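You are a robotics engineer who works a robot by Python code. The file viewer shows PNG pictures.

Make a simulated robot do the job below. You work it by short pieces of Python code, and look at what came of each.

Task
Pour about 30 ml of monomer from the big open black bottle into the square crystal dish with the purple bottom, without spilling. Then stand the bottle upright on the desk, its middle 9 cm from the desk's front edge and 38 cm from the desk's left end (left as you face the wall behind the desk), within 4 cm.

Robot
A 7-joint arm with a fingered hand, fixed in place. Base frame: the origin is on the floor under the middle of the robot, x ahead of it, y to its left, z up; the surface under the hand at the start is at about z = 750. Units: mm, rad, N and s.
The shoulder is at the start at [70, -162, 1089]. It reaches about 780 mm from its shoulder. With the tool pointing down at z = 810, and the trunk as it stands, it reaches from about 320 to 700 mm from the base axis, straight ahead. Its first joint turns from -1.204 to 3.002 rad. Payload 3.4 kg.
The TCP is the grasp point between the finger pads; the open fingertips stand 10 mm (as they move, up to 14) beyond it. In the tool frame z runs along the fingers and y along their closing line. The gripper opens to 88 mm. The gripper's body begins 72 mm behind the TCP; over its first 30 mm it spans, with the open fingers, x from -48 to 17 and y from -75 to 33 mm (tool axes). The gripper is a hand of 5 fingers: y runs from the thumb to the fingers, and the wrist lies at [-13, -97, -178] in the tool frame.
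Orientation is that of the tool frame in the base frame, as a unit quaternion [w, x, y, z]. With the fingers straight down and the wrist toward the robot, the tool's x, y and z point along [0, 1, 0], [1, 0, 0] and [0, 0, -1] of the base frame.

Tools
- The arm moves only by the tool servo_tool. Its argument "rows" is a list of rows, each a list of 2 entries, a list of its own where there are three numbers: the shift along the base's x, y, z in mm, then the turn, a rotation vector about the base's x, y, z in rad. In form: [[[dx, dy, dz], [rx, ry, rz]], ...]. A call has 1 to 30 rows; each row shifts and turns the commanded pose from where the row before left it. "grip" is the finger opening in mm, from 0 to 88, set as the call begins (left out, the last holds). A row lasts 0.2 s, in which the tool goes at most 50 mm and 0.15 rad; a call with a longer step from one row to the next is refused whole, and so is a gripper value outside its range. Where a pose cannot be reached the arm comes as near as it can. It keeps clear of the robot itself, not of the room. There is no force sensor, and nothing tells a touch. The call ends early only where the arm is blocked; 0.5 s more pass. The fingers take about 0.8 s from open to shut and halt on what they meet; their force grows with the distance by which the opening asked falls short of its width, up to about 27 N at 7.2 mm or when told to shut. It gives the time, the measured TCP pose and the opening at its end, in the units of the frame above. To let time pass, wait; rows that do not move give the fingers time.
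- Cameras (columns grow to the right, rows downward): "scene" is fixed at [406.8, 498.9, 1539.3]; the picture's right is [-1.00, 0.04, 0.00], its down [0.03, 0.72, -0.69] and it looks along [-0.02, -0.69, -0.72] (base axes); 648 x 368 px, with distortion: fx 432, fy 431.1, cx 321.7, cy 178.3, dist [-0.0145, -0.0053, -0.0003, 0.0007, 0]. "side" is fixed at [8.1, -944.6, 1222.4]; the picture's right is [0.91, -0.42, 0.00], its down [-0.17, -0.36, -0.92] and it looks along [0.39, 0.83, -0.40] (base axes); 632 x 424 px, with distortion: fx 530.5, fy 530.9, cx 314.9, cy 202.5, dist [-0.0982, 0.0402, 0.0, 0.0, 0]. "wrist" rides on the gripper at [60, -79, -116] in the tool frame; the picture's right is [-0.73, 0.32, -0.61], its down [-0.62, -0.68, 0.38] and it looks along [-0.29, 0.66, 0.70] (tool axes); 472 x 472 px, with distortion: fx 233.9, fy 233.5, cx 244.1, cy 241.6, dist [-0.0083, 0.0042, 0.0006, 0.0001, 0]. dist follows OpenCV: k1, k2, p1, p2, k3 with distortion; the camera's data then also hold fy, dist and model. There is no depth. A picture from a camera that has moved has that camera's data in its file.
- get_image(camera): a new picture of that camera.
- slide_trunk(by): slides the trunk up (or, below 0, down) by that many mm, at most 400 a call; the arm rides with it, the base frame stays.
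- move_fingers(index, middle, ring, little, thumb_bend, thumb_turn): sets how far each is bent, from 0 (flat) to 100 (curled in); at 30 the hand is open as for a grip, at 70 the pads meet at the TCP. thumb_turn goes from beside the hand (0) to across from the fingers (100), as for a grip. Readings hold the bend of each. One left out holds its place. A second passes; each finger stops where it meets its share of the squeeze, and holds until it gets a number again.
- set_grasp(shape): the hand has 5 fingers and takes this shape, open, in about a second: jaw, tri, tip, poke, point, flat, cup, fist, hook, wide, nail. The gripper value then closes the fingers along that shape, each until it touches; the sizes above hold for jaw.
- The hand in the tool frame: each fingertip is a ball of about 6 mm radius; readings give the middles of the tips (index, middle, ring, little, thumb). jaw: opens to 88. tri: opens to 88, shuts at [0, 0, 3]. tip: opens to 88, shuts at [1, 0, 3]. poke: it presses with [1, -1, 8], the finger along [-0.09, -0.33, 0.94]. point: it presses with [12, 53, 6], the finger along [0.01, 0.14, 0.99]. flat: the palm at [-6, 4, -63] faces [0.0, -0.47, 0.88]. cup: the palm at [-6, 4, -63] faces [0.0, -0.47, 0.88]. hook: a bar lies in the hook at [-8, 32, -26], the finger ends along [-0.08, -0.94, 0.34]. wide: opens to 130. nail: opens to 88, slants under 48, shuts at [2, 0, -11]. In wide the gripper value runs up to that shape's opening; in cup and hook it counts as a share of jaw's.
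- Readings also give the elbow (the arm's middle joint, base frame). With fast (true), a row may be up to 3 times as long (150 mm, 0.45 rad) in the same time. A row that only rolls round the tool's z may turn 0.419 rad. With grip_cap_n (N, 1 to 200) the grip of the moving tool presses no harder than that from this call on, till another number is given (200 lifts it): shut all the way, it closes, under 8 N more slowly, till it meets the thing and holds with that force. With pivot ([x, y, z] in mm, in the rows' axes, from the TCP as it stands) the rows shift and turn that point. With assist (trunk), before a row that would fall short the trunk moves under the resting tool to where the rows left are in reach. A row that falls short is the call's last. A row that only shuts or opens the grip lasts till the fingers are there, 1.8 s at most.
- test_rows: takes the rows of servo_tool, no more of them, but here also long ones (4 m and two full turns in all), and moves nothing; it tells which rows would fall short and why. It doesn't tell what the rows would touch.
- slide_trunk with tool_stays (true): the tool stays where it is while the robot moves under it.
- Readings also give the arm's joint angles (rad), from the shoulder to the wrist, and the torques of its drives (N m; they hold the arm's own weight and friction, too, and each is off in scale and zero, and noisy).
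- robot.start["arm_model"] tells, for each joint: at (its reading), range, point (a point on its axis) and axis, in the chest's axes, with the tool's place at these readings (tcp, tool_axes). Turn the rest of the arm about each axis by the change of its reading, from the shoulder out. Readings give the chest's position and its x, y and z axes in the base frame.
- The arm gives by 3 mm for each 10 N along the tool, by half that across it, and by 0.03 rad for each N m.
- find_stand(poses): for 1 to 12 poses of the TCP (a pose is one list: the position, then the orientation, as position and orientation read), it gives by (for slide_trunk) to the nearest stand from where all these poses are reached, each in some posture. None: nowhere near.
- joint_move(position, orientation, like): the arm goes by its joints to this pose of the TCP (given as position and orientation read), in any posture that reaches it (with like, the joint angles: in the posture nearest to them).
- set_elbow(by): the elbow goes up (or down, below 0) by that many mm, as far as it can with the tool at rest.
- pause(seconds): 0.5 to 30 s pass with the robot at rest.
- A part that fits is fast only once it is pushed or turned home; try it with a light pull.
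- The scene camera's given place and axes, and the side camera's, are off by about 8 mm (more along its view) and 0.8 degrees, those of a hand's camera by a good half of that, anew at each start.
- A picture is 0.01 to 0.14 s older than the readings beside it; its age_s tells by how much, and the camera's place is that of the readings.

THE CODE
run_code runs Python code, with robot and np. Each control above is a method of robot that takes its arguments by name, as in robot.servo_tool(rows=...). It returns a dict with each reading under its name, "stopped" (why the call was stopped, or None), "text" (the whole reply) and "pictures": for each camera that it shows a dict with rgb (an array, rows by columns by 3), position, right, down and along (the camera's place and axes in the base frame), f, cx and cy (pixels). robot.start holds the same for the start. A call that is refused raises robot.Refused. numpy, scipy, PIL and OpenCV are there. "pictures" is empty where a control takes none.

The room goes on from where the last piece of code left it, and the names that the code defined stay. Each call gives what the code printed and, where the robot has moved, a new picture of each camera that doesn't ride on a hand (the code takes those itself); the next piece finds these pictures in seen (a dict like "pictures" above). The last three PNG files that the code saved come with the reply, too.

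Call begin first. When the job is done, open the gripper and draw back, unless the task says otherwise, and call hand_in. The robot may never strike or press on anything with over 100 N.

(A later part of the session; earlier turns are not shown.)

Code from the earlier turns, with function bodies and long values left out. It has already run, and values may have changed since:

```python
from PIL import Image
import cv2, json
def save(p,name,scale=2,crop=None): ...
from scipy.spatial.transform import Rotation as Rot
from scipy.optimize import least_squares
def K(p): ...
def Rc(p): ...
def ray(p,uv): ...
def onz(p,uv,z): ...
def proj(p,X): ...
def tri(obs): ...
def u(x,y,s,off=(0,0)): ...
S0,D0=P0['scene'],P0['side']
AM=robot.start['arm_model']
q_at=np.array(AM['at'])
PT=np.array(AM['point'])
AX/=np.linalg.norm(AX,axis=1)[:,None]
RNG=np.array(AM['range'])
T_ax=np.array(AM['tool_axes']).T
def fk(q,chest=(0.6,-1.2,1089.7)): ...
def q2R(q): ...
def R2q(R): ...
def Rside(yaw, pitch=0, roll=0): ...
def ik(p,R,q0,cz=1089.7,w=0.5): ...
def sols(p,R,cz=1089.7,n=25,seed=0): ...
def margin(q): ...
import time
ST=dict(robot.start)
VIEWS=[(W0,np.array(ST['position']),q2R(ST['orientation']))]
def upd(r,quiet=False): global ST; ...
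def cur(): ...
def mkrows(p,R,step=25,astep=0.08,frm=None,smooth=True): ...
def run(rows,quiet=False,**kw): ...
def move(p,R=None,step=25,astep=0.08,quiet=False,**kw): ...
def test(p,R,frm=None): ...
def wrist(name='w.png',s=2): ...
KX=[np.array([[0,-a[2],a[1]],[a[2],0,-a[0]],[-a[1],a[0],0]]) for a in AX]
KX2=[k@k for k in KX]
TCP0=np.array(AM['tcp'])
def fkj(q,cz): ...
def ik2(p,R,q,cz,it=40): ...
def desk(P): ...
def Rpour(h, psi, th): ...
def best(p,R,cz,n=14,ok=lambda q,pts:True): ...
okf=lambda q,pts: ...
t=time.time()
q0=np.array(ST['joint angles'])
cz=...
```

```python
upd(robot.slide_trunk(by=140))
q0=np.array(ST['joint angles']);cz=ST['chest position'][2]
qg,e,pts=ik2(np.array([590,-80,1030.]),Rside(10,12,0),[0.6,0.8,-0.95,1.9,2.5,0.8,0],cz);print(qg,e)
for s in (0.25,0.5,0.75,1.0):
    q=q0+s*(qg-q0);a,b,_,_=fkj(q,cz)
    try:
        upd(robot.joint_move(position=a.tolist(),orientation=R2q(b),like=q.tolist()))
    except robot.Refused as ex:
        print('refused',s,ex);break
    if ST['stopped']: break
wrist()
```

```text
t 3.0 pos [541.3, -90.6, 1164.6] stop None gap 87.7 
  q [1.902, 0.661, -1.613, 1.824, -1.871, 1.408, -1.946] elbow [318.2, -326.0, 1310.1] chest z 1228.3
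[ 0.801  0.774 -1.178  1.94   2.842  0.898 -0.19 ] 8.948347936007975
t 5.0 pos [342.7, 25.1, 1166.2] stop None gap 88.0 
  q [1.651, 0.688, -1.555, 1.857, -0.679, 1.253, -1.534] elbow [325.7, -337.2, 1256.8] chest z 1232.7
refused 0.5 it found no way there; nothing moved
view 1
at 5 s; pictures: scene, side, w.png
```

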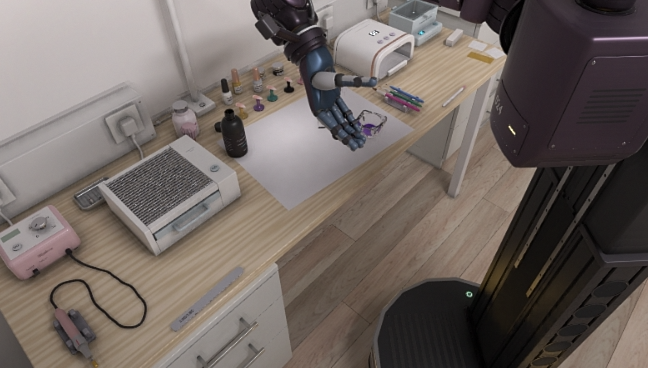

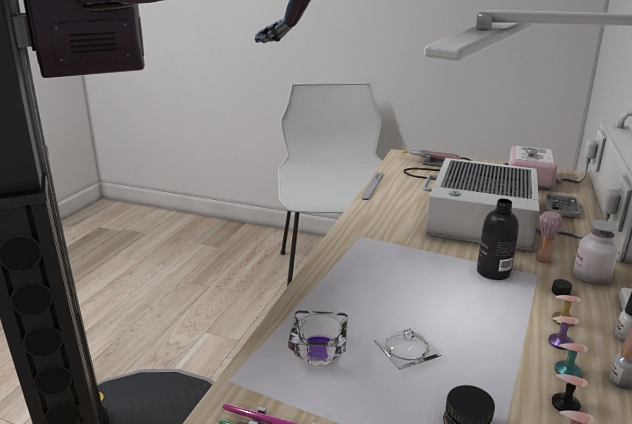

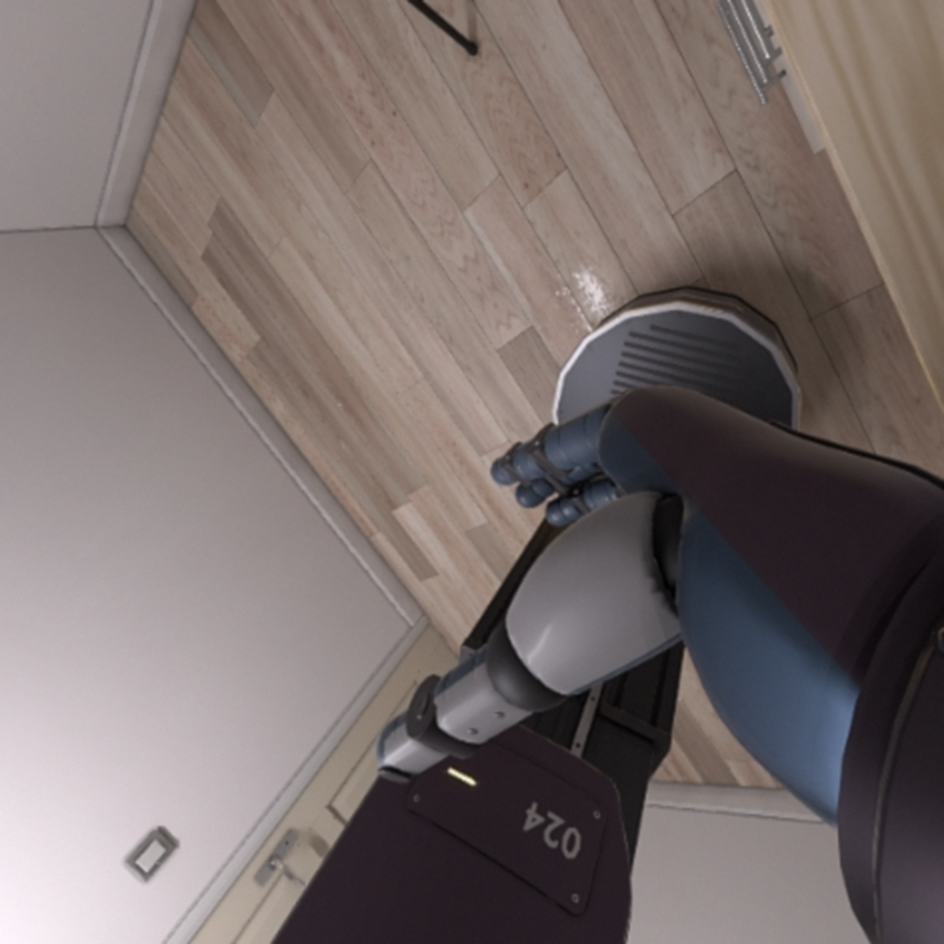

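```python
def jgo(qg,n,quiet=False):
    q0=np.array(ST['joint angles'])
    for s in np.linspace(0,1,n+1)[1:]:
        q=q0+s*(np.array(qg)-q0);a,b,_,_=fkj(q,ST['chest position'][2])
        try: upd(robot.joint_move(position=a.tolist(),orientation=R2q(b),like=q.tolist()),quiet)
        except robot.Refused as ex:
            print('refused',s,ex);return False
        if ST['stopped']: return False
    return True
jgo([1.4,0.72,-1.45,1.85,0.5,0.7,-1.0],3)
```

```text
t 6.2 pos [349.8, 59.0, 1227.7] stop None gap 88.0 
  q [1.677, 0.696, -1.655, 1.857, -0.183, 1.044, -1.442] elbow [323.5, -338.5, 1256.8] chest z 1230.4
t 7.9 pos [393.8, 68.6, 1272.2] stop None gap 88.0 
  q [1.531, 0.707, -1.546, 1.857, 0.164, 0.885, -1.229] elbow [323.8, -339.7, 1222.0] chest z 1230.4
t 8.9 pos [461.2, 63.6, 1284.1] stop None gap 88.0 
  q [1.412, 0.719, -1.478, 1.854, 0.524, 0.703, -1.03] elbow [319.3, -346.0, 1199.5] chest z 1235.0
at 9 s; pictures: scene, side
```

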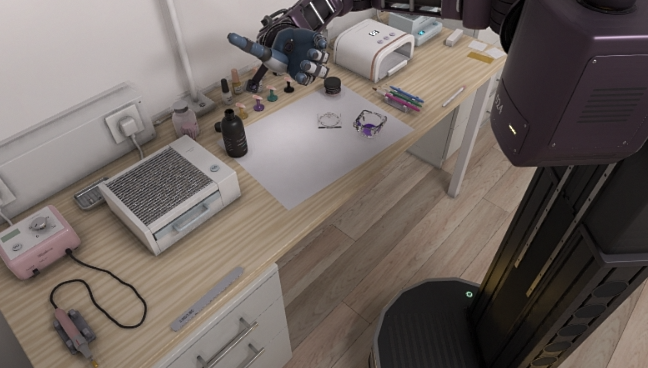

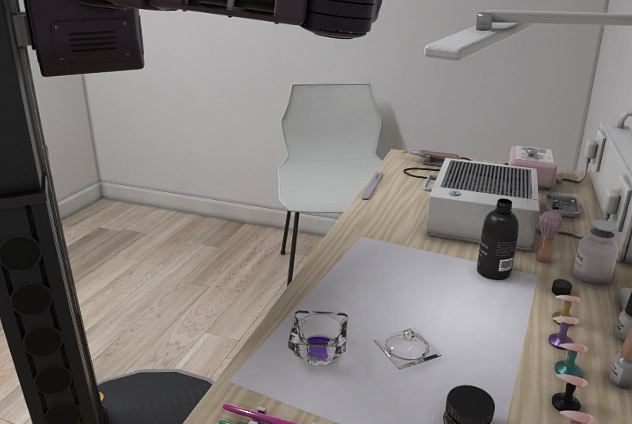

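```python
qg,e,pts=ik2(np.array([570,-130,1010.]),Rside(-12,15,0),[0.43,0.56,-0.8,2.0,2.5,1.1,-0.3],1230);print(qg,e,pts[3])
jgo(qg,6)
wrist()
```

```text
[ 0.439  0.573 -0.781  2.018  2.709  1.253 -0.414] 0.09670696403504357 [ 202.99 -312.23  994.31]
t 10.0 pos [470.5, 43.6, 1304.0] stop None gap 88.0 
  q [1.304, 0.7, -1.421, 1.892, 0.944, 0.813, -0.965] elbow [315.3, -336.0, 1167.5] chest z 1232.3
t 11.1 pos [501.6, 8.2, 1297.8] stop None gap 88.0 
  q [1.089, 0.668, -1.251, 1.918, 1.262, 0.883, -0.841] elbow [303.5, -334.4, 1118.7] chest z 1232.7
t 12.2 pos [541.6, -35.4, 1267.9] stop None gap 88.0 
  q [0.894, 0.63, -1.086, 1.944, 1.611, 0.941, -0.738] elbow [283.3, -324.1, 1078.9] chest z 1232.6
t 13.3 pos [574.3, -80.6, 1204.5] stop None gap 88.0 
  q [0.73, 0.602, -0.969, 1.972, 1.97, 1.04, -0.648] elbow [262.6, -319.6, 1042.8] chest z 1232.6
t 14.6 pos [586.3, -112.3, 1114.5] stop None gap 88.0 
  q [0.572, 0.578, -0.857, 1.998, 2.344, 1.138, -0.55] elbow [232.1, -312.9, 1015.5] chest z 1232.6
t 16.3 pos [569.7, -130.5, 1013.0] stop None gap 88.0 
  q [0.415, 0.553, -0.75, 2.021, 2.698, 1.239, -0.447] elbow [198.8, -307.1, 993.3] chest z 1233.4
view 2
at 16 s; pictures: scene, side, w.png
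```

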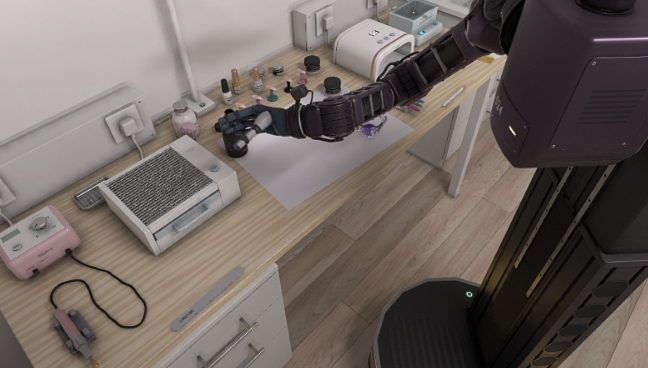

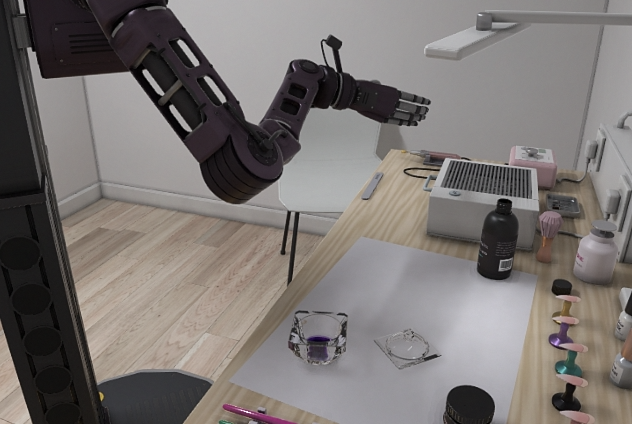

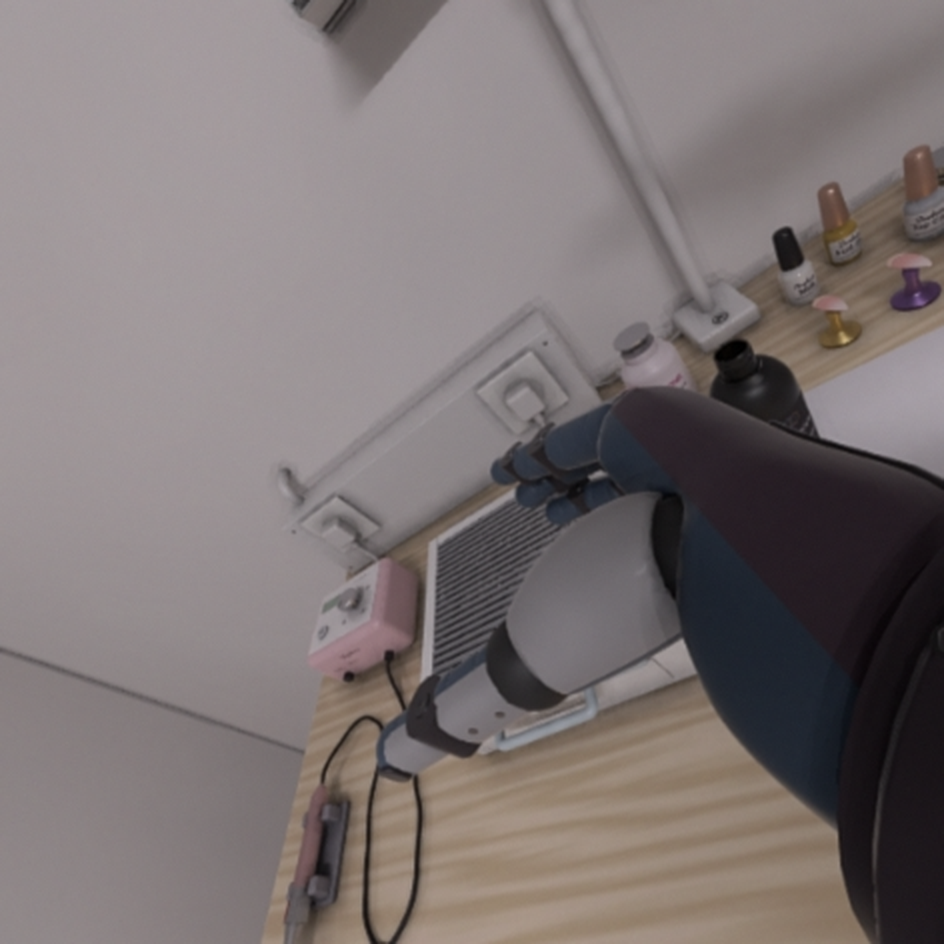

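```python
upd(robot.slide_trunk(by=90,tool_stays=True))
def sim(p,R,n=8,q=None,frm=None,cz=None):
    p0,R0=frm if frm else cur(); q=np.array(ST['joint angles'] if q is None else q); cz=cz or ST['chest position'][2]
    rv=Rot.from_matrix(R@R0.T).as_rotvec()
    for s in np.linspace(0,1,n*4+1)[1:]:
        q,e,pts=ik2(p0+s*(np.array(p)-p0),Rot.from_rotvec(rv*s).as_matrix()@R0,q,cz)
        if round(s*n*4)%4==0: print('  ',q.round(2),round(e,1),'el',pts[3].round(),'wr',pts[5].round())
    return q
sim((420,-300,930),Rpour(-90,45,50))
r=test((420,-300,930),Rpour(-90,45,50))
```

```text
t 18.4 pos [569.5, -130.4, 1012.5] stop None gap 88.0 
  q [0.318, 0.508, -0.808, 1.768, 2.478, 1.037, -0.216] elbow [176.9, -294.3, 1063.3] chest z 1322.4
   [ 0.24  0.53 -0.76  1.81  2.46  1.06 -0.11] 0.1 el [ 155. -300. 1059.] wr [ 353. -129. 1043.]
   [ 0.16  0.54 -0.71  1.84  2.45  1.09 -0.02] 0.1 el [ 135. -305. 1055.] wr [ 337. -138. 1036.]
   [ 0.09  0.55 -0.66  1.87  2.45  1.11  0.08] 0.1 el [ 116. -309. 1054.] wr [ 322. -148. 1031.]
   [ 0.01  0.56 -0.61  1.9   2.46  1.13  0.17] 0.1 el [  97. -313. 1054.] wr [ 308. -159. 1026.]
   [-0.06  0.58 -0.55  1.92  2.48  1.13  0.26] 0.1 el [  79. -318. 1055.] wr [ 294. -171. 1022.]
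   [-0.13  0.59 -0.5   1.94  2.51  1.14  0.35] 0.1 el [  61. -322. 1058.] wr [ 281. -184. 1019.]
   [-0.19  0.6  -0.44  1.96  2.55  1.13  0.44] 0.1 el [  45. -327. 1061.] wr [ 269. -198. 1016.]
   [-0.26  0.62 -0.38  1.97  2.6   1.12  0.52] 0.1 el [  29. -332. 1067.] wr [ 257. -213. 1014.]
every row is in reach
fingertips at the last pose, as now bent (base frame): [[415.0, -334.0, 896.0], [416.0, -324.0, 886.0], [413.0, -313.0, 877.0], [397.0, -301.0, 872.0], [428.0, -268.0, 968.0]]
at 18 s; pictures: scene, side
```

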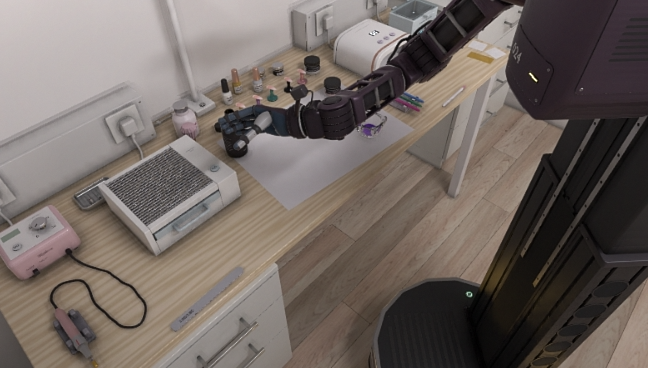

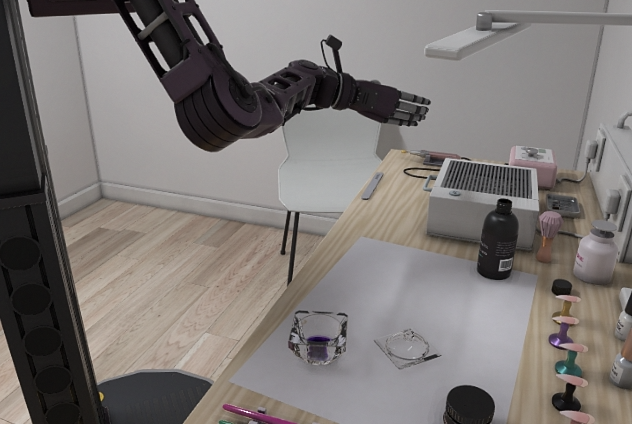

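```python
move((420,-300,930),Rpour(-90,45,50)); wrist('w1.png')
r=test((290,-335,900),Rpour(-95,50,70))
if not r['would fall short'] or 'every row' in r['text']:
    move((290,-335,900),Rpour(-95,50,70)); wrist('w2.png')
```

```text
t 22.4 pos [419.9, -297.9, 930.9] stop None gap 88.0 
  q [-0.26, 0.606, -0.372, 1.977, 2.604, 1.124, 0.51] elbow [30.1, -328.1, 1064.1] chest z 1322.8
view 3
every row is in reach
fingertips at the last pose, as now bent (base frame): [[288.0, -358.0, 855.0], [290.0, -345.0, 850.0], [288.0, -331.0, 845.0], [274.0, -317.0, 843.0], [296.0, -320.0, 947.0]]
Traceback (most recent call last):
  File "code13", line 4, in <module>
    if not r['would fall short'] or 'every row' in r['text']:
           ~^^^^^^^^^^^^^^^^^^^^
KeyError: 'would fall short'
at 22 s; pictures: scene, side, w1.png
```

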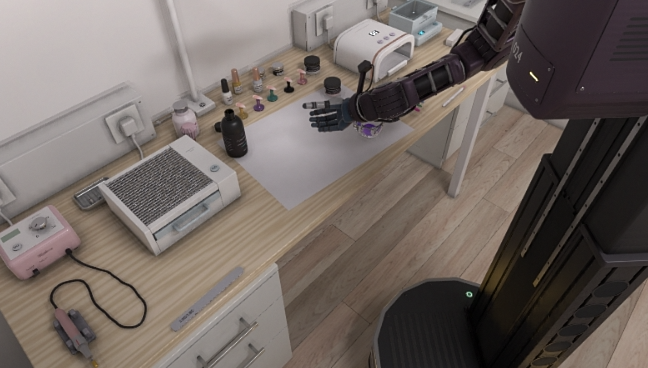

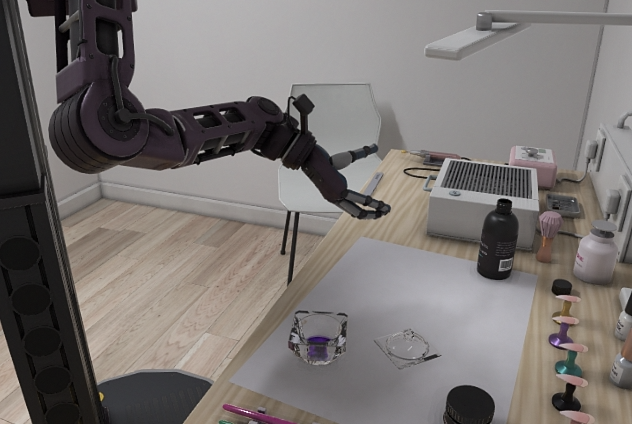

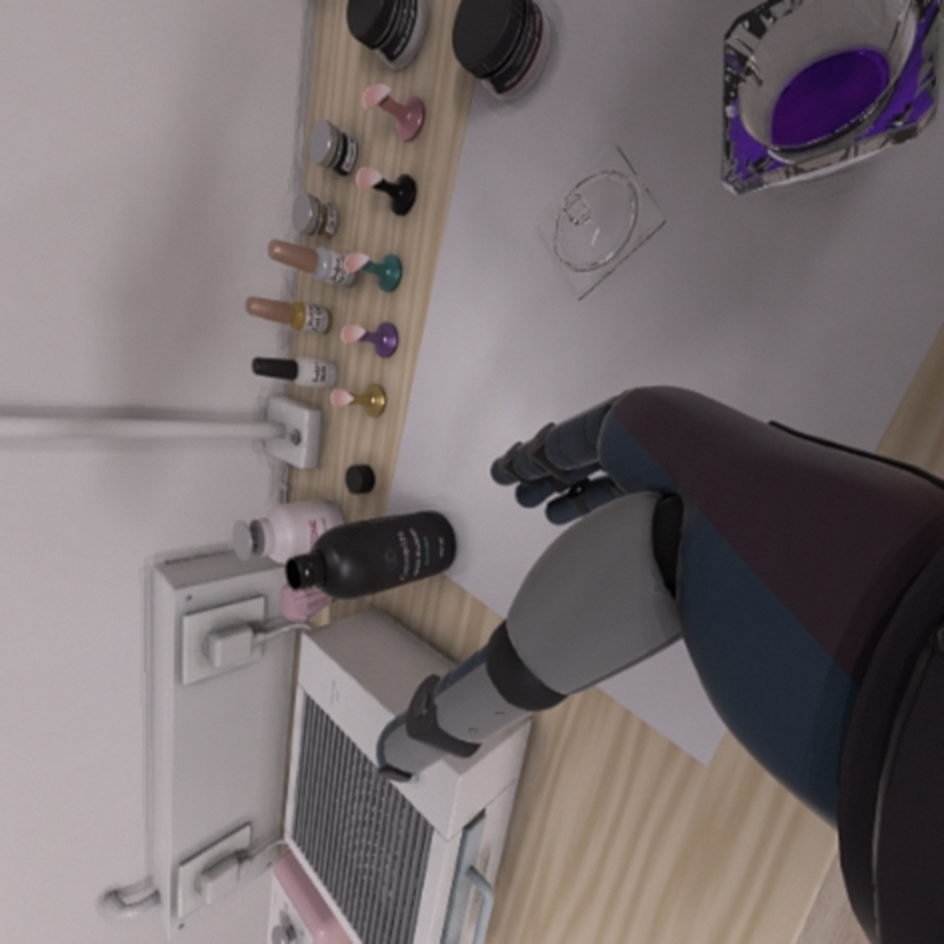

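```python
def okmove(p,R,**kw):
    r=robot.test_rows(rows=mkrows(p,R,45,0.14,None,False))
    if 'every row' in r['text']: move(p,R,**kw); return True
    print(r['text']); return False
okmove((290,-335,900),Rpour(-95,50,70)); wrist('w2.png')
okmove((270,-345,890),Rpour(-105,45,92)); wrist('w3.png')
```

```text
t 24.7 pos [291.1, -336.4, 899.3] stop None gap 88.0 
  q [-0.801, 0.656, -0.103, 2.035, 2.463, 0.674, 1.044] elbow [-88.7, -347.3, 1133.6] chest z 1324.9
view 4
t 26.6 pos [269.0, -345.3, 890.8] stop None gap 88.0 
  q [-0.888, 0.777, -0.075, 2.075, 2.684, 0.604, 1.388] elbow [-83.0, -376.9, 1163.0] chest z 1324.8
view 5
at 27 s; pictures: scene, side, w2.png, w3.png
```

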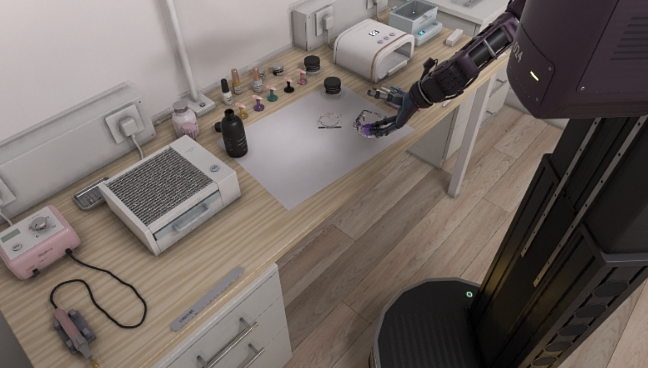

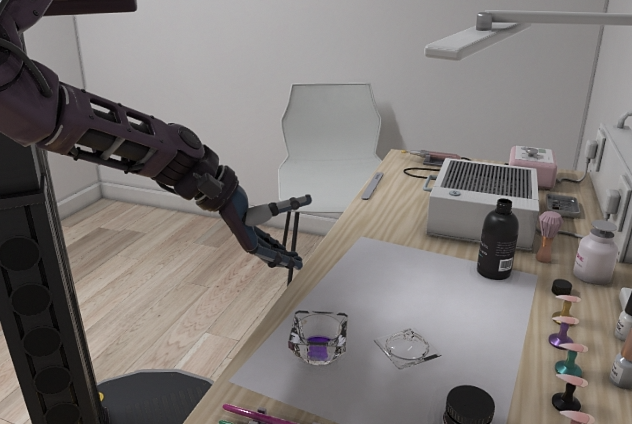

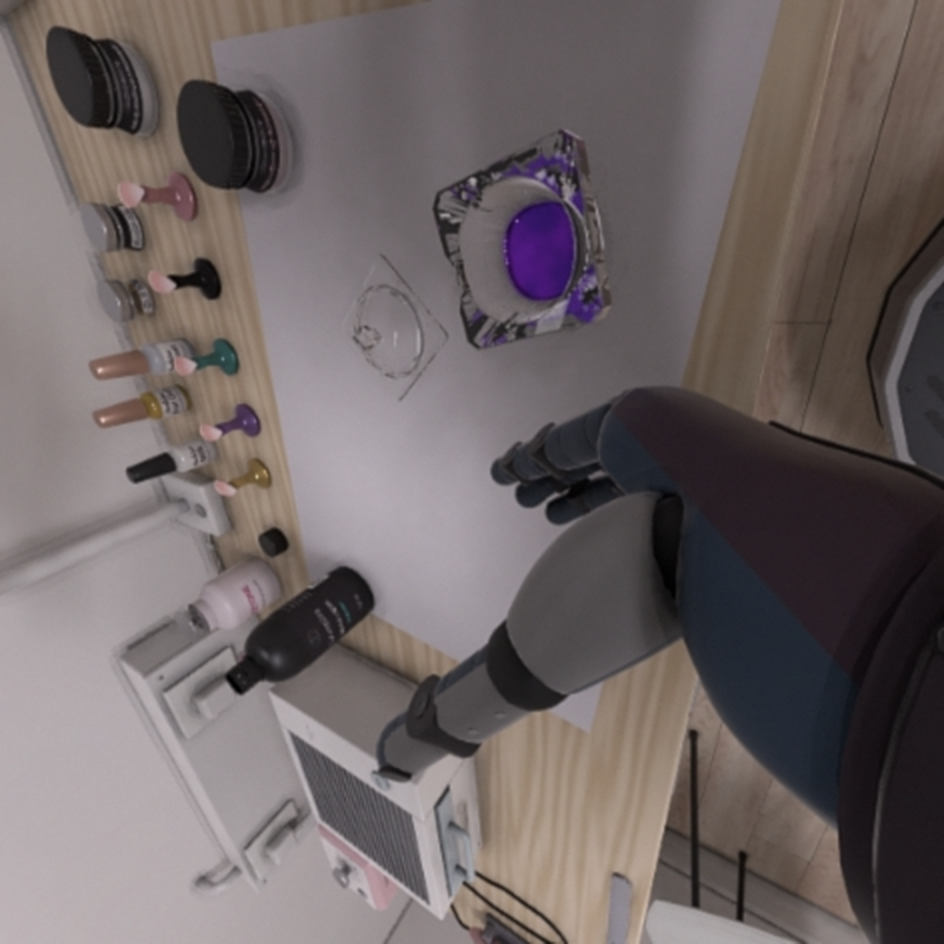

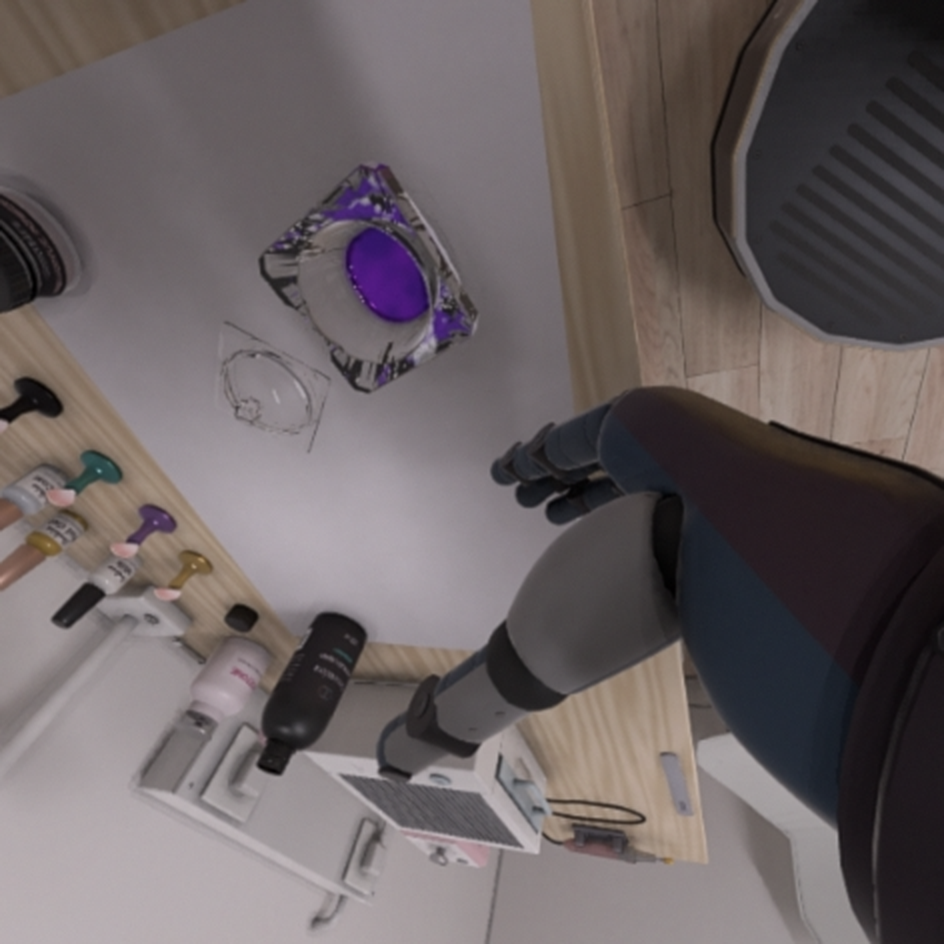

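```python
print(VIEWS[5][0]['position'],cur()[0])
CAM_T=np.array([60,-79,-116.])
R=Rpour(-100,50,100); p=np.array([245,-431,950.])-R@CAM_T; print(p)
okmove(p+[0,0,25],R); wrist('w1.png')
print(VIEWS[-1][0]['position'])
```

```text
[ 150.4 -378.4  982.3] [ 269.  -345.3  890.8]
[ 367.939 -377.722  876.893]
t 28.5 pos [368.3, -377.0, 902.5] stop None gap 88.0 
  q [-0.564, 1.061, -0.283, 1.868, 2.663, 0.424, 1.761] elbow [8.2, -426.7, 1175.4] chest z 1321.8
view 6
[ 244.1 -430.3  975.2]
at 28 s; pictures: scene, side, w1.png
```

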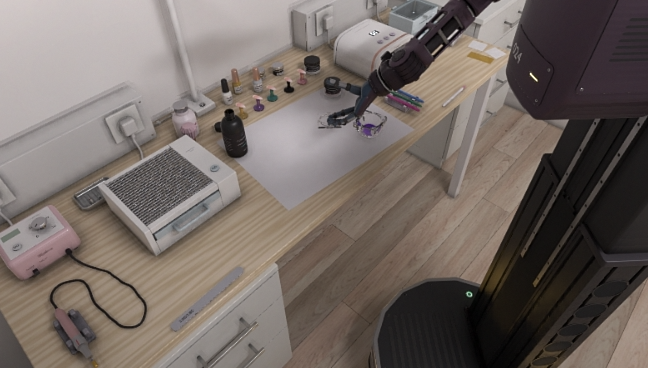

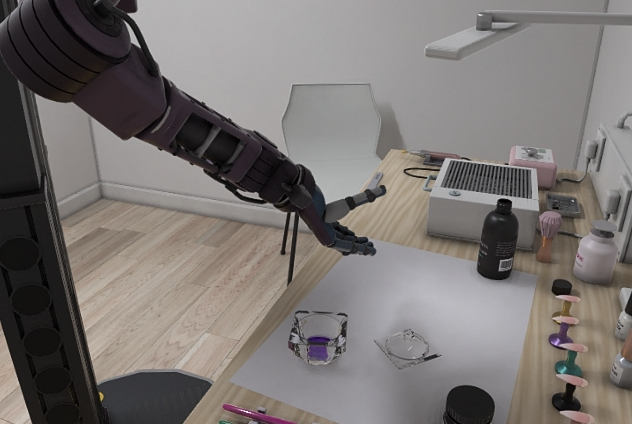

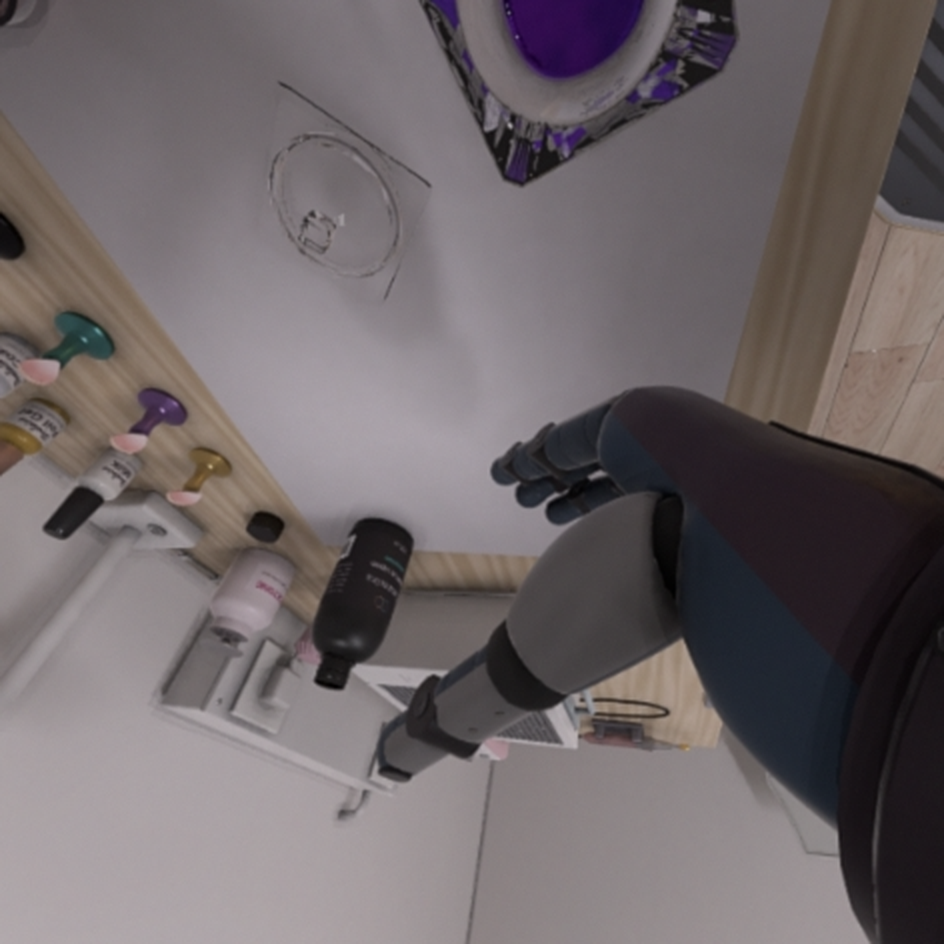

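```python
HAND=np.array([[5,56,5],[-36,55,-16],[-23,57,3],[0,-57,3],[-48,62,-40],[20,62,-40],[-48,20,-100],[20,20,-100],[-13,-97,-178],[60,-79,-116.]])
def low(p,R): return (p+HAND@R.T).round()
R=Rpour(-100,25,100); p=np.array([243,-428,990.])-R@CAM_T; print(p,low(p,R)[:,2])
okmove(p,R); wrist('w1.png')
R=Rpour(-115,40,95); p=np.array([215,-385,950.])-R@CAM_T; print(p,low(p,R))
```

```text
[ 321.507 -359.956  878.18 ] [ 826.  844.  831.  926.  851.  839.  915.  903. 1047.  990.]
t 30.8 pos [321.0, -361.6, 877.3] stop None gap 88.0 
  q [1.321, 1.349, -2.555, 1.969, 2.855, 0.475, 2.238] elbow [143.6, -461.2, 1280.5] chest z 1323.4
view 7
[ 330.507 -363.012  852.678] [[ 324. -360.  797.]
 [ 322. -315.  806.]
 [ 333. -334.  799.]
 [ 343. -374.  907.]
 [ 305. -293.  806.]
 [ 276. -355.  800.]
 [ 258. -277.  860.]
 [ 230. -338.  854.]
 [ 193. -298.  988.]
 [ 215. -385.  950.]]
at 31 s; pictures: scene, side, w1.png
```

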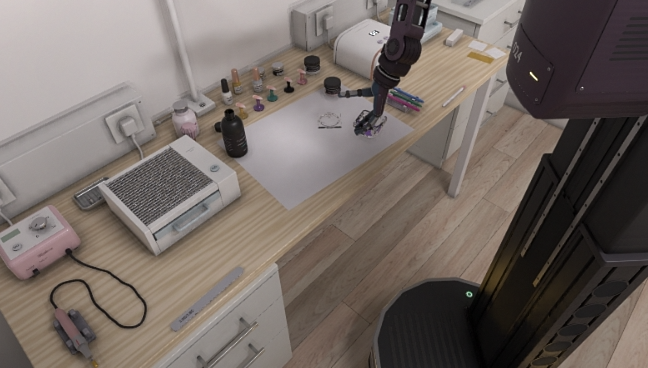

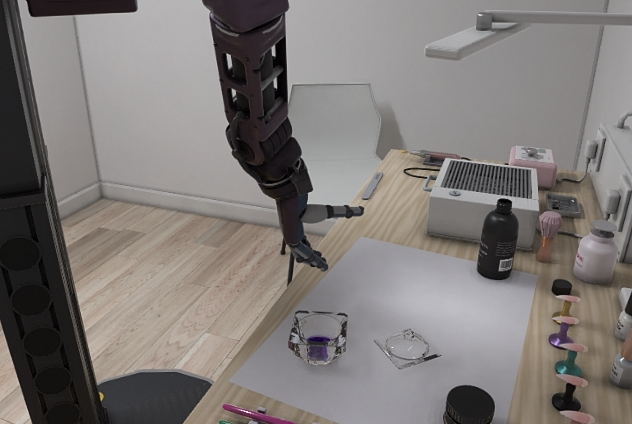

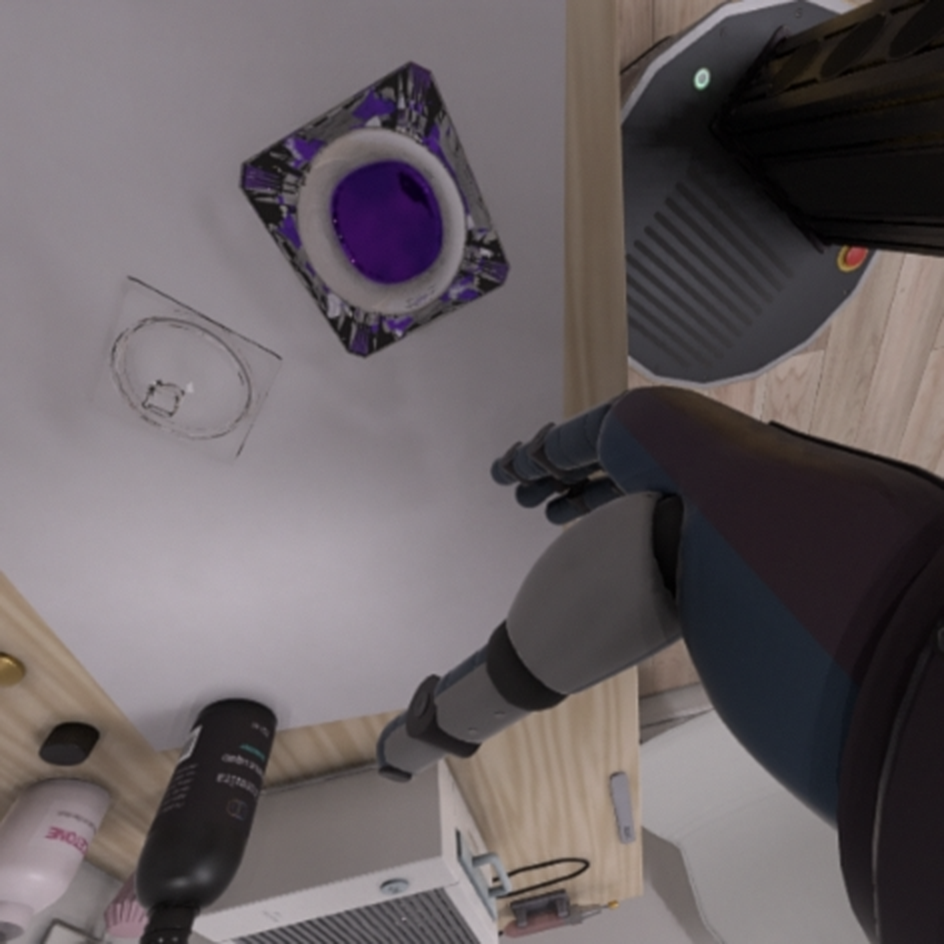

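```python
from PIL import ImageDraw
def zoom(p,c,half,s,gain=1.0,grid=10,gamma=1.0):
    x0,y0=int(round(c[0]-half)),int(round(c[1]-half))
    a=np.clip(255*(np.asarray(p['rgb']).astype(float)/255*gain)**gamma,0,255).astype(np.uint8)
    im=Image.fromarray(a).crop((x0,y0,x0+2*half,y0+2*half)).resize((2*half*s,2*half*s),Image.BICUBIC)
    return im,(x0,y0)
def sheet(ims,name,cols=2):
    w,h=ims[0].size;rows=(len(ims)+cols-1)//cols
    S=Image.new('RGB',(w*cols,h*rows))
    for i,im in enumerate(ims): S.paste(im,((i%cols)*w,(i//cols)*h))
    S.save(name)
offs={}
for i,nm in ((4,'a.png'),(5,'b.png'),(7,'c.png')):
    p=VIEWS[i][0];c=proj(p,[245,-431,795])[0]
    im,off=zoom(p,c,80,6,1.3);im.save(nm);offs[i]=off;print(i,off)
```

```text
4 (186, 34)
5 (106, 56)
7 (123, 17)
at 31 s; pictures: a.png, b.png, c.png
```

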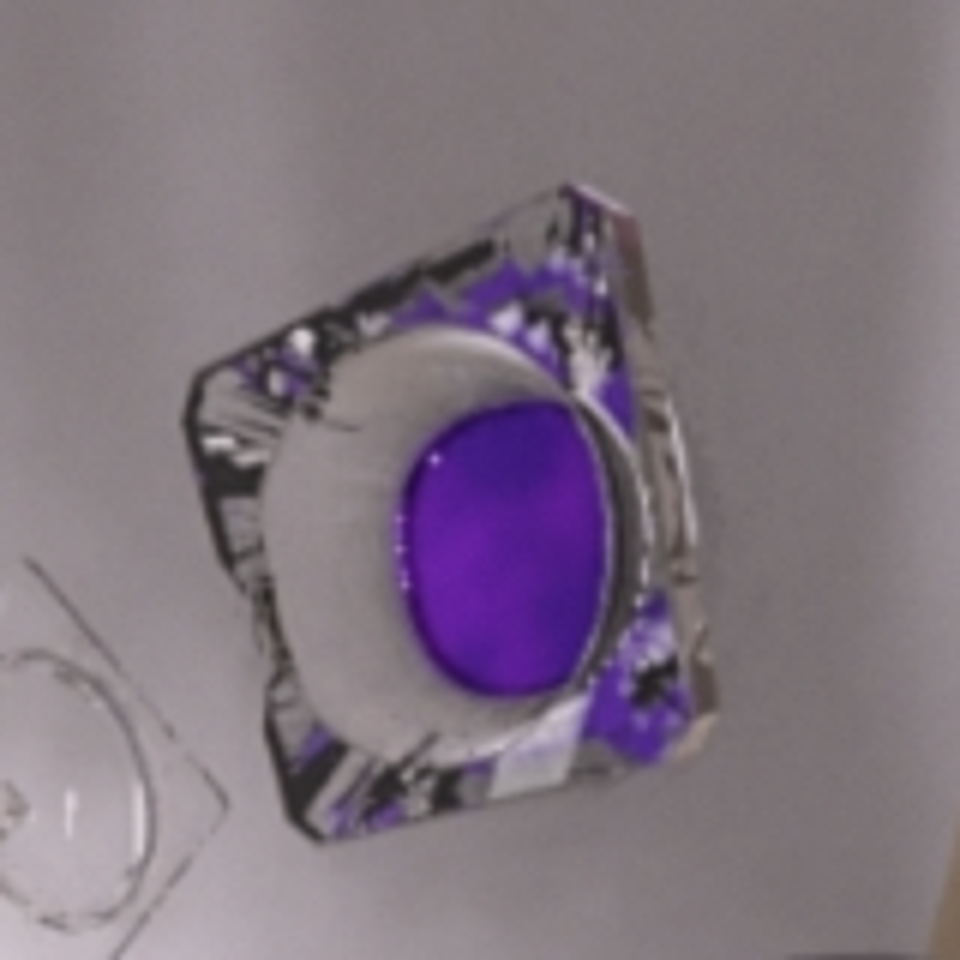

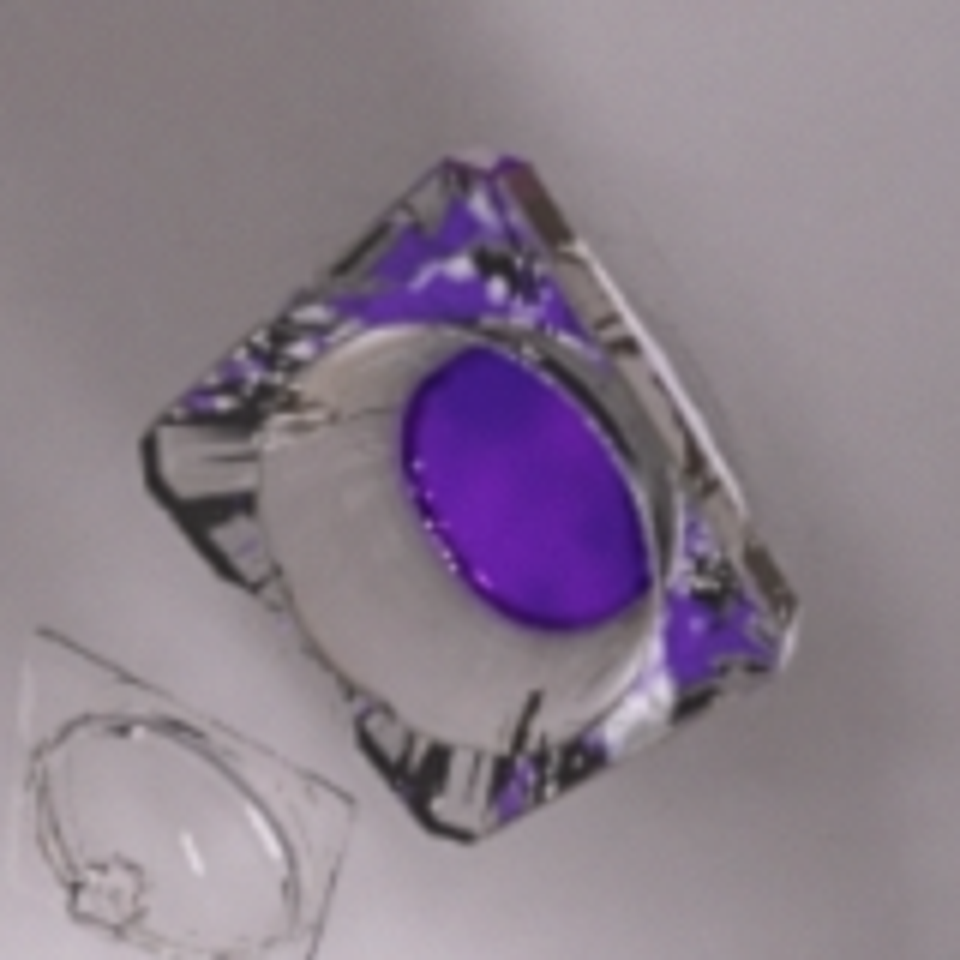

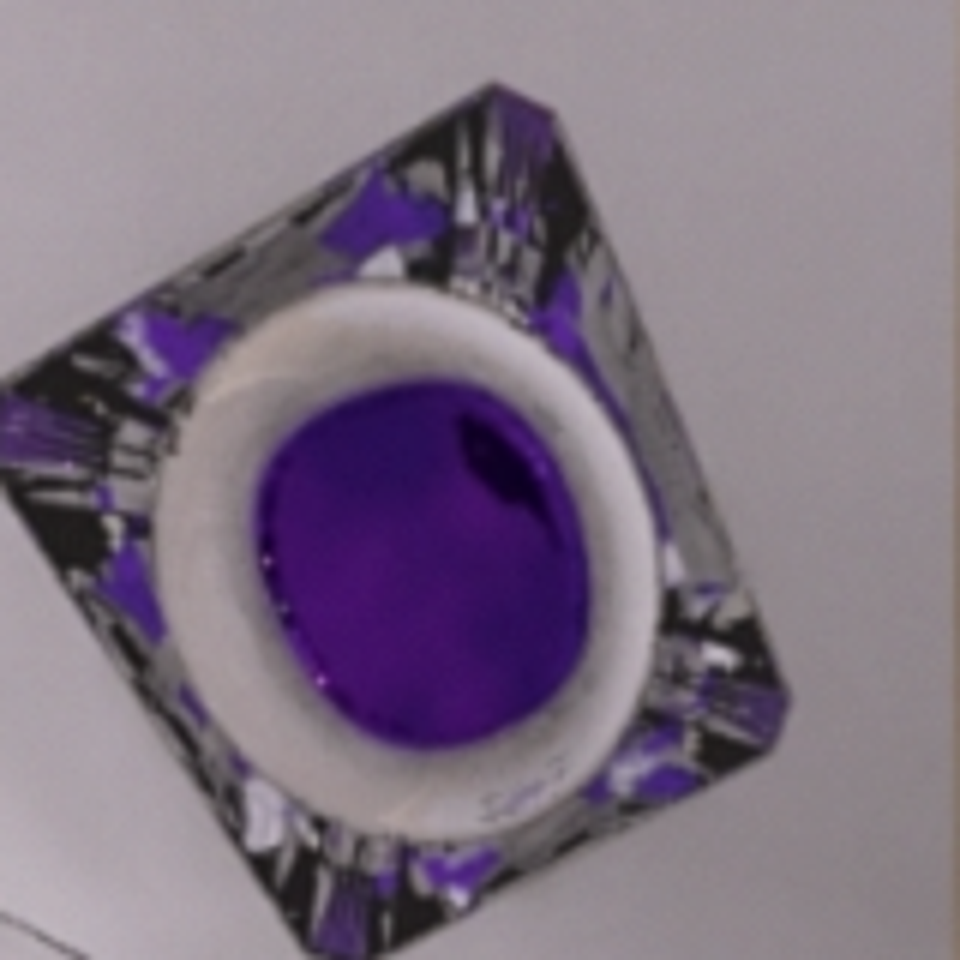

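```python
cams={i:VIEWS[i][0] for i in range(len(VIEWS))};cams['S']=S0;cams['D']=D0
U2=lambda x,y:u(x,y,2);U25=lambda x,y:u(x,y,2.5)
OBS={
'matFL':{0:U2(275,808),3:U2(707,765),4:U2(589,730),'S':U25(723,524),'D':U25(905,591)},
'matFR':{'S':U25(1035,323),'D':U25(574,954)},
'matBL':{7:U2(156,750),'D':U25(1344,687)},
'matBR':{4:U2(213,41),'S':U25(855,208)},
'deskFL':{0:U2(94,155),5:U2(708,862),7:U2(642,896),'D':U25(976,374)},
'mouth':{0:U2(659,738),2:U2(733,351),3:U2(293,574),4:U2(235,683),'D':u(437,130,8,(450,185))},
'bit':{0:U2(174,223),5:U2(668,860),6:U2(685,747),7:U2(613,904),'S':U25(237,909),'D':U25(1009,379)},
'lampbtn':{2:U2(720,318),3:U2(296,437),4:U2(200,508),5:U2(152,619),6:U2(157,531),0:U2(683,710),'S':u(360,522,5,(130,0))},
'lid1':{3:U2(617,146),4:U2(381,254),5:U2(225,321),6:U2(280,84),7:U2(129,277),'D':u(1035,630,8,(270,290))},
'lid2':{3:U2(665,222),4:U2(448,335),5:U2(330,379),6:U2(431,185),7:U2(282,358),'D':u(833,400,8,(270,290))},
'lid3':{3:U2(580,298),4:U2(400,400),5:U2(309,450),6:U2(385,299),7:U2(237,459)},
'colbtn':{7:U2(395,886),5:U2(439,779),'S':U25(537,420),'D':U25(1136,482)},
}
Z=lambda i,x,y:u(x,y,6,offs[i])
OBS.update({
'dA1':{4:Z(4,198,375),5:Z(5,141,437),7:U2(243,163)},
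'dA2':{4:Z(4,183,425),5:Z(5,143,484),7:U2(240,186)},
'dB1':{4:Z(4,291,822),5:Z(5,428,835),7:U2(349,352),6:U2(505,181)},
'dB2':{4:Z(4,322,844),5:Z(5,472,842),7:U2(366,357),6:U2(523,185)},
'dC1':{4:Z(4,568,183),5:Z(5,449,157),7:Z(7,494,82)},
'dD1':{7:Z(7,772,752),6:U2(722,70),3:U2(915,139)},
'dD2':{7:Z(7,791,700),6:U2(738,37)},
})
del OBS['dD1'][3]
def adj(p,d):
    R=Rc(p);R2=R@Rot.from_rotvec(d[:3]).as_matrix();q=dict(p)
    q['position']=np.array(p['position'])+R@d[3:];q['right'],q['down'],q['along']=R2.T;return q
names=list(OBS);X0=np.array([tri([(cams[k],v) for k,v in OBS[n].items()])[0] for n in names])
nv=len(VIEWS)
def camsof(x):
    C={i:adj(adj(cams[i],x[:6]),x[18+6*i:24+6*i]) for i in range(nv)};C['S']=adj(S0,x[6:12]);C['D']=adj(D0,x[12:18]);return C
def res(x):
    C=camsof(x);X=x[18+6*nv:].reshape(-1,3);r=[]
    for n,P in zip(names,X):
        for k,v in OBS[n].items(): r+=list((proj(C[k],P)[0]-v)/0.5)
    r+=list(x[:3]/0.008)+list(x[3:6]/4)+list(x[6:9]/0.014)+list(x[9:12]/8)+list(x[12:15]/0.014)+list(x[15:18]/8)
    for i in range(nv): r+=list(x[18+6*i:21+6*i]/0.003)+list(x[21+6*i:24+6*i]/0.7)
    zs=[X[names.index(n)][2] for n in ('matFL','matFR','matBL','matBR','deskFL')]; r+=list((np.array(zs)-np.mean(zs))/0.7)
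    zs=[X[i][2] for i,n in enumerate(names) if n[0]=='d' and n!='deskFL']; r+=list((np.array(zs)-np.mean(zs))/0.3)
    return np.array(r)
sol=least_squares(res,np.r_[np.zeros(18+6*nv),X0.ravel()],loss='soft_l1',x_scale='jac')
x=sol.x;C=camsof(x);print(x[:18].reshape(3,6));print(x[18:18+6*nv].reshape(-1,6))
XP=dict(zip(names,x[18+6*nv:].reshape(-1,3)))
for n in names: print(n,XP[n].round(1),{k:round(float(np.linalg.norm(proj(C[k],XP[n])[0]-v)),1) for k,v in OBS[n].items()})
```

```text
[[  0.008   0.003   0.001   3.065  -0.495   2.694]
 [  0.007  -0.006   0.006 -10.568   7.301   1.403]
 [ -0.001   0.001  -0.006   1.081   4.408  -4.513]]
[[ 0.    -0.001  0.     0.065  0.084 -0.116]
 [-0.    -0.    -0.    -0.    -0.     0.   ]
 [ 0.002  0.001 -0.    -0.023 -0.214 -0.046]
 [-0.     0.    -0.     0.06   0.173  0.029]
 [-0.001  0.002  0.002  0.041 -0.186 -0.243]
 [ 0.001 -0.002 -0.004 -0.042  0.036 -0.134]
 [-0.     0.     0.003  0.286  0.476  0.383]
 [ 0.    -0.    -0.001 -0.32  -0.346  0.24 ]]
matFL [ 478.7 -154.7  749.6] {0: 0.5, 3: 0.5, 4: 0.2, 'S': 0.9, 'D': 0.8}
matFR [ 128.9 -438.6  749.9] {'S': 0.3, 'D': 0.1}
matBL [ 684.4 -410.6  749.9] {7: 0.1, 'D': 0.1}
matBR [ 328.7 -685.7  750.1] {4: 0.4, 'S': 3.7}
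deskFL [831.8 292.8 749.9] {0: 0.1, 5: 0.3, 7: 0.8, 'D': 0.6}
mouth [ 620.1 -369.1  883.7] {0: 0.1, 2: 0.2, 3: 0.4, 4: 0.3, 'D': 0.1}
bit [811.5 200.1 772.7] {0: 0.4, 5: 0.5, 6: 0.4, 7: 0.3, 'S': 0.1, 'D': 0.3}
lampbtn [ 740.6 -556.4  772.1] {2: 0.2, 3: 0.5, 4: 1.4, 5: 0.7, 6: 0.4, 0: 0.4, 'S': 0.5}
lid1 [ 334.1 -511.2  753.9] {3: 2.5, 4: 0.8, 5: 0.4, 6: 0.4, 7: 0.4, 'D': 0.2}
lid2 [ 334.5 -445.8  754.1] {3: 0.3, 4: 0.3, 5: 0.4, 6: 0.2, 7: 0.3, 'D': 0.1}
lid3 [ 396.  -445.   756.7] {3: 1.5, 4: 1.0, 5: 0.3, 6: 1.7, 7: 0.4}
colbtn [ 645.1 -216.8  836.6] {7: 0.3, 5: 0.7, 'S': 0.1, 'D': 0.1}
dA1 [ 265.  -477.7  788.7] {4: 0.2, 5: 0.2, 7: 0.2}
dA2 [ 271.9 -476.3  788.7] {4: 0.9, 5: 0.3, 7: 0.2}
dB1 [ 304.7 -421.1  788.8] {4: 0.4, 5: 0.7, 7: 0.3, 6: 0.6}
dB2 [ 302.6 -414.6  788.6] {4: 0.1, 5: 0.3, 7: 0.3, 6: 0.3}
dC1 [ 210.1 -445.   788.6] {4: 0.1, 5: 0.3, 7: 0.2}
dD1 [ 248.1 -382.1  788.7] {7: 0.2, 6: 0.1}
dD2 [ 241.4 -383.9  788.7] {7: 0.6, 6: 0.2}
at 31 s; pictures: none, as the robot has not moved
```

```python
DW=x[:6].copy();DS=x[6:12].copy();DD=x[12:18].copy()
def cal(p,which='wrist'): return adj(p,{'wrist':DW,'scene':DS,'side':DD}[which])
def purple_edge(p,c,half=80):
    a=np.asarray(p['rgb']).astype(np.float32);s=6
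    x0,y0=int(c[0]-half),int(c[1]-half)
    return a
rim={7:[(156,545),(180,425),(240,335),(370,280),(470,298),(560,355),(630,455),(660,580),(640,700),(580,790),(440,840),(300,810),(200,700)],
     4:[(262,530),(290,440),(420,326),(500,345),(570,400),(612,530),(600,630),(560,710),(440,762),(330,735),(275,620)],
     5:[(256,480),(290,385),(400,324),(490,345),(580,415),(650,530),(660,640),(600,720),(490,750),(380,715),(300,635)]}
bot={7:[(253,540),(275,445),(340,397),(430,380),(510,402),(570,480),(592,590),(570,680),(510,735),(430,752),(350,720),(285,640)],
     4:[(395,540),(410,465),(460,417),(530,398),(410,630),(450,680),(510,700)],
     5:[(401,445),(415,385),(460,352),(425,530),(480,600),(560,633),(620,617)]}
def fitc(pts,z0,fixz=None):
    def r(v):
        z=v[2] if fixz is None else fixz
        return [np.linalg.norm(onz(C[i],Z(i,*q),z)[:2]-v[:2])-v[3] for i in pts for q in pts[i]]
    s=least_squares(r,[256,-430,z0,25]);return s.x,np.std(s.fun)
print('rim',fitc(rim,789),fitc(rim,789,788.7));print('bottom',fitc(bot,760))
def circ(c,z,r,n=72):
    t=np.linspace(0,2*np.pi,n+1);return np.c_[c[0]+r*np.cos(t),c[1]+r*np.sin(t),np.full(n+1,z)]
def overlay(p,c3,half,s,curves,gain=1.2,gamma=1.0):
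    im,off=zoom(p,proj(p,c3)[0],half,s,gain,gamma=gamma);d=ImageDraw.Draw(im)
    for cv,col in curves:
        q=(proj(p,cv)-off+0.5)*s-0.5
        for a in q: d.ellipse([a[0]-1,a[1]-1,a[0]+1,a[1]+1],fill=col)
    return im
vr=fitc(rim,789)[0];vb=fitc(bot,760)[0]
cv=[(circ(vr,vr[2],vr[3]),'red'),(circ(vb,vb[2],vb[3]),'lime')]
sheet([overlay(C[i],[256,-430,775],h,s,cv) for i,h,s in ((3,72,5),(4,72,5),(5,72,5),('D',40,9))],'a.png')
```

```text
rim (array([ 256.894, -429.767,  789.484,   30.098]), np.float64(0.6338780521817976)) (array([ 257.158, -429.934, 1723.641,   30.219]), np.float64(0.6497051092842993))
bottom (array([ 256.709, -429.859,  757.662,   23.2  ]), np.float64(0.5032743631167343))
at 31 s; pictures: a.png
```

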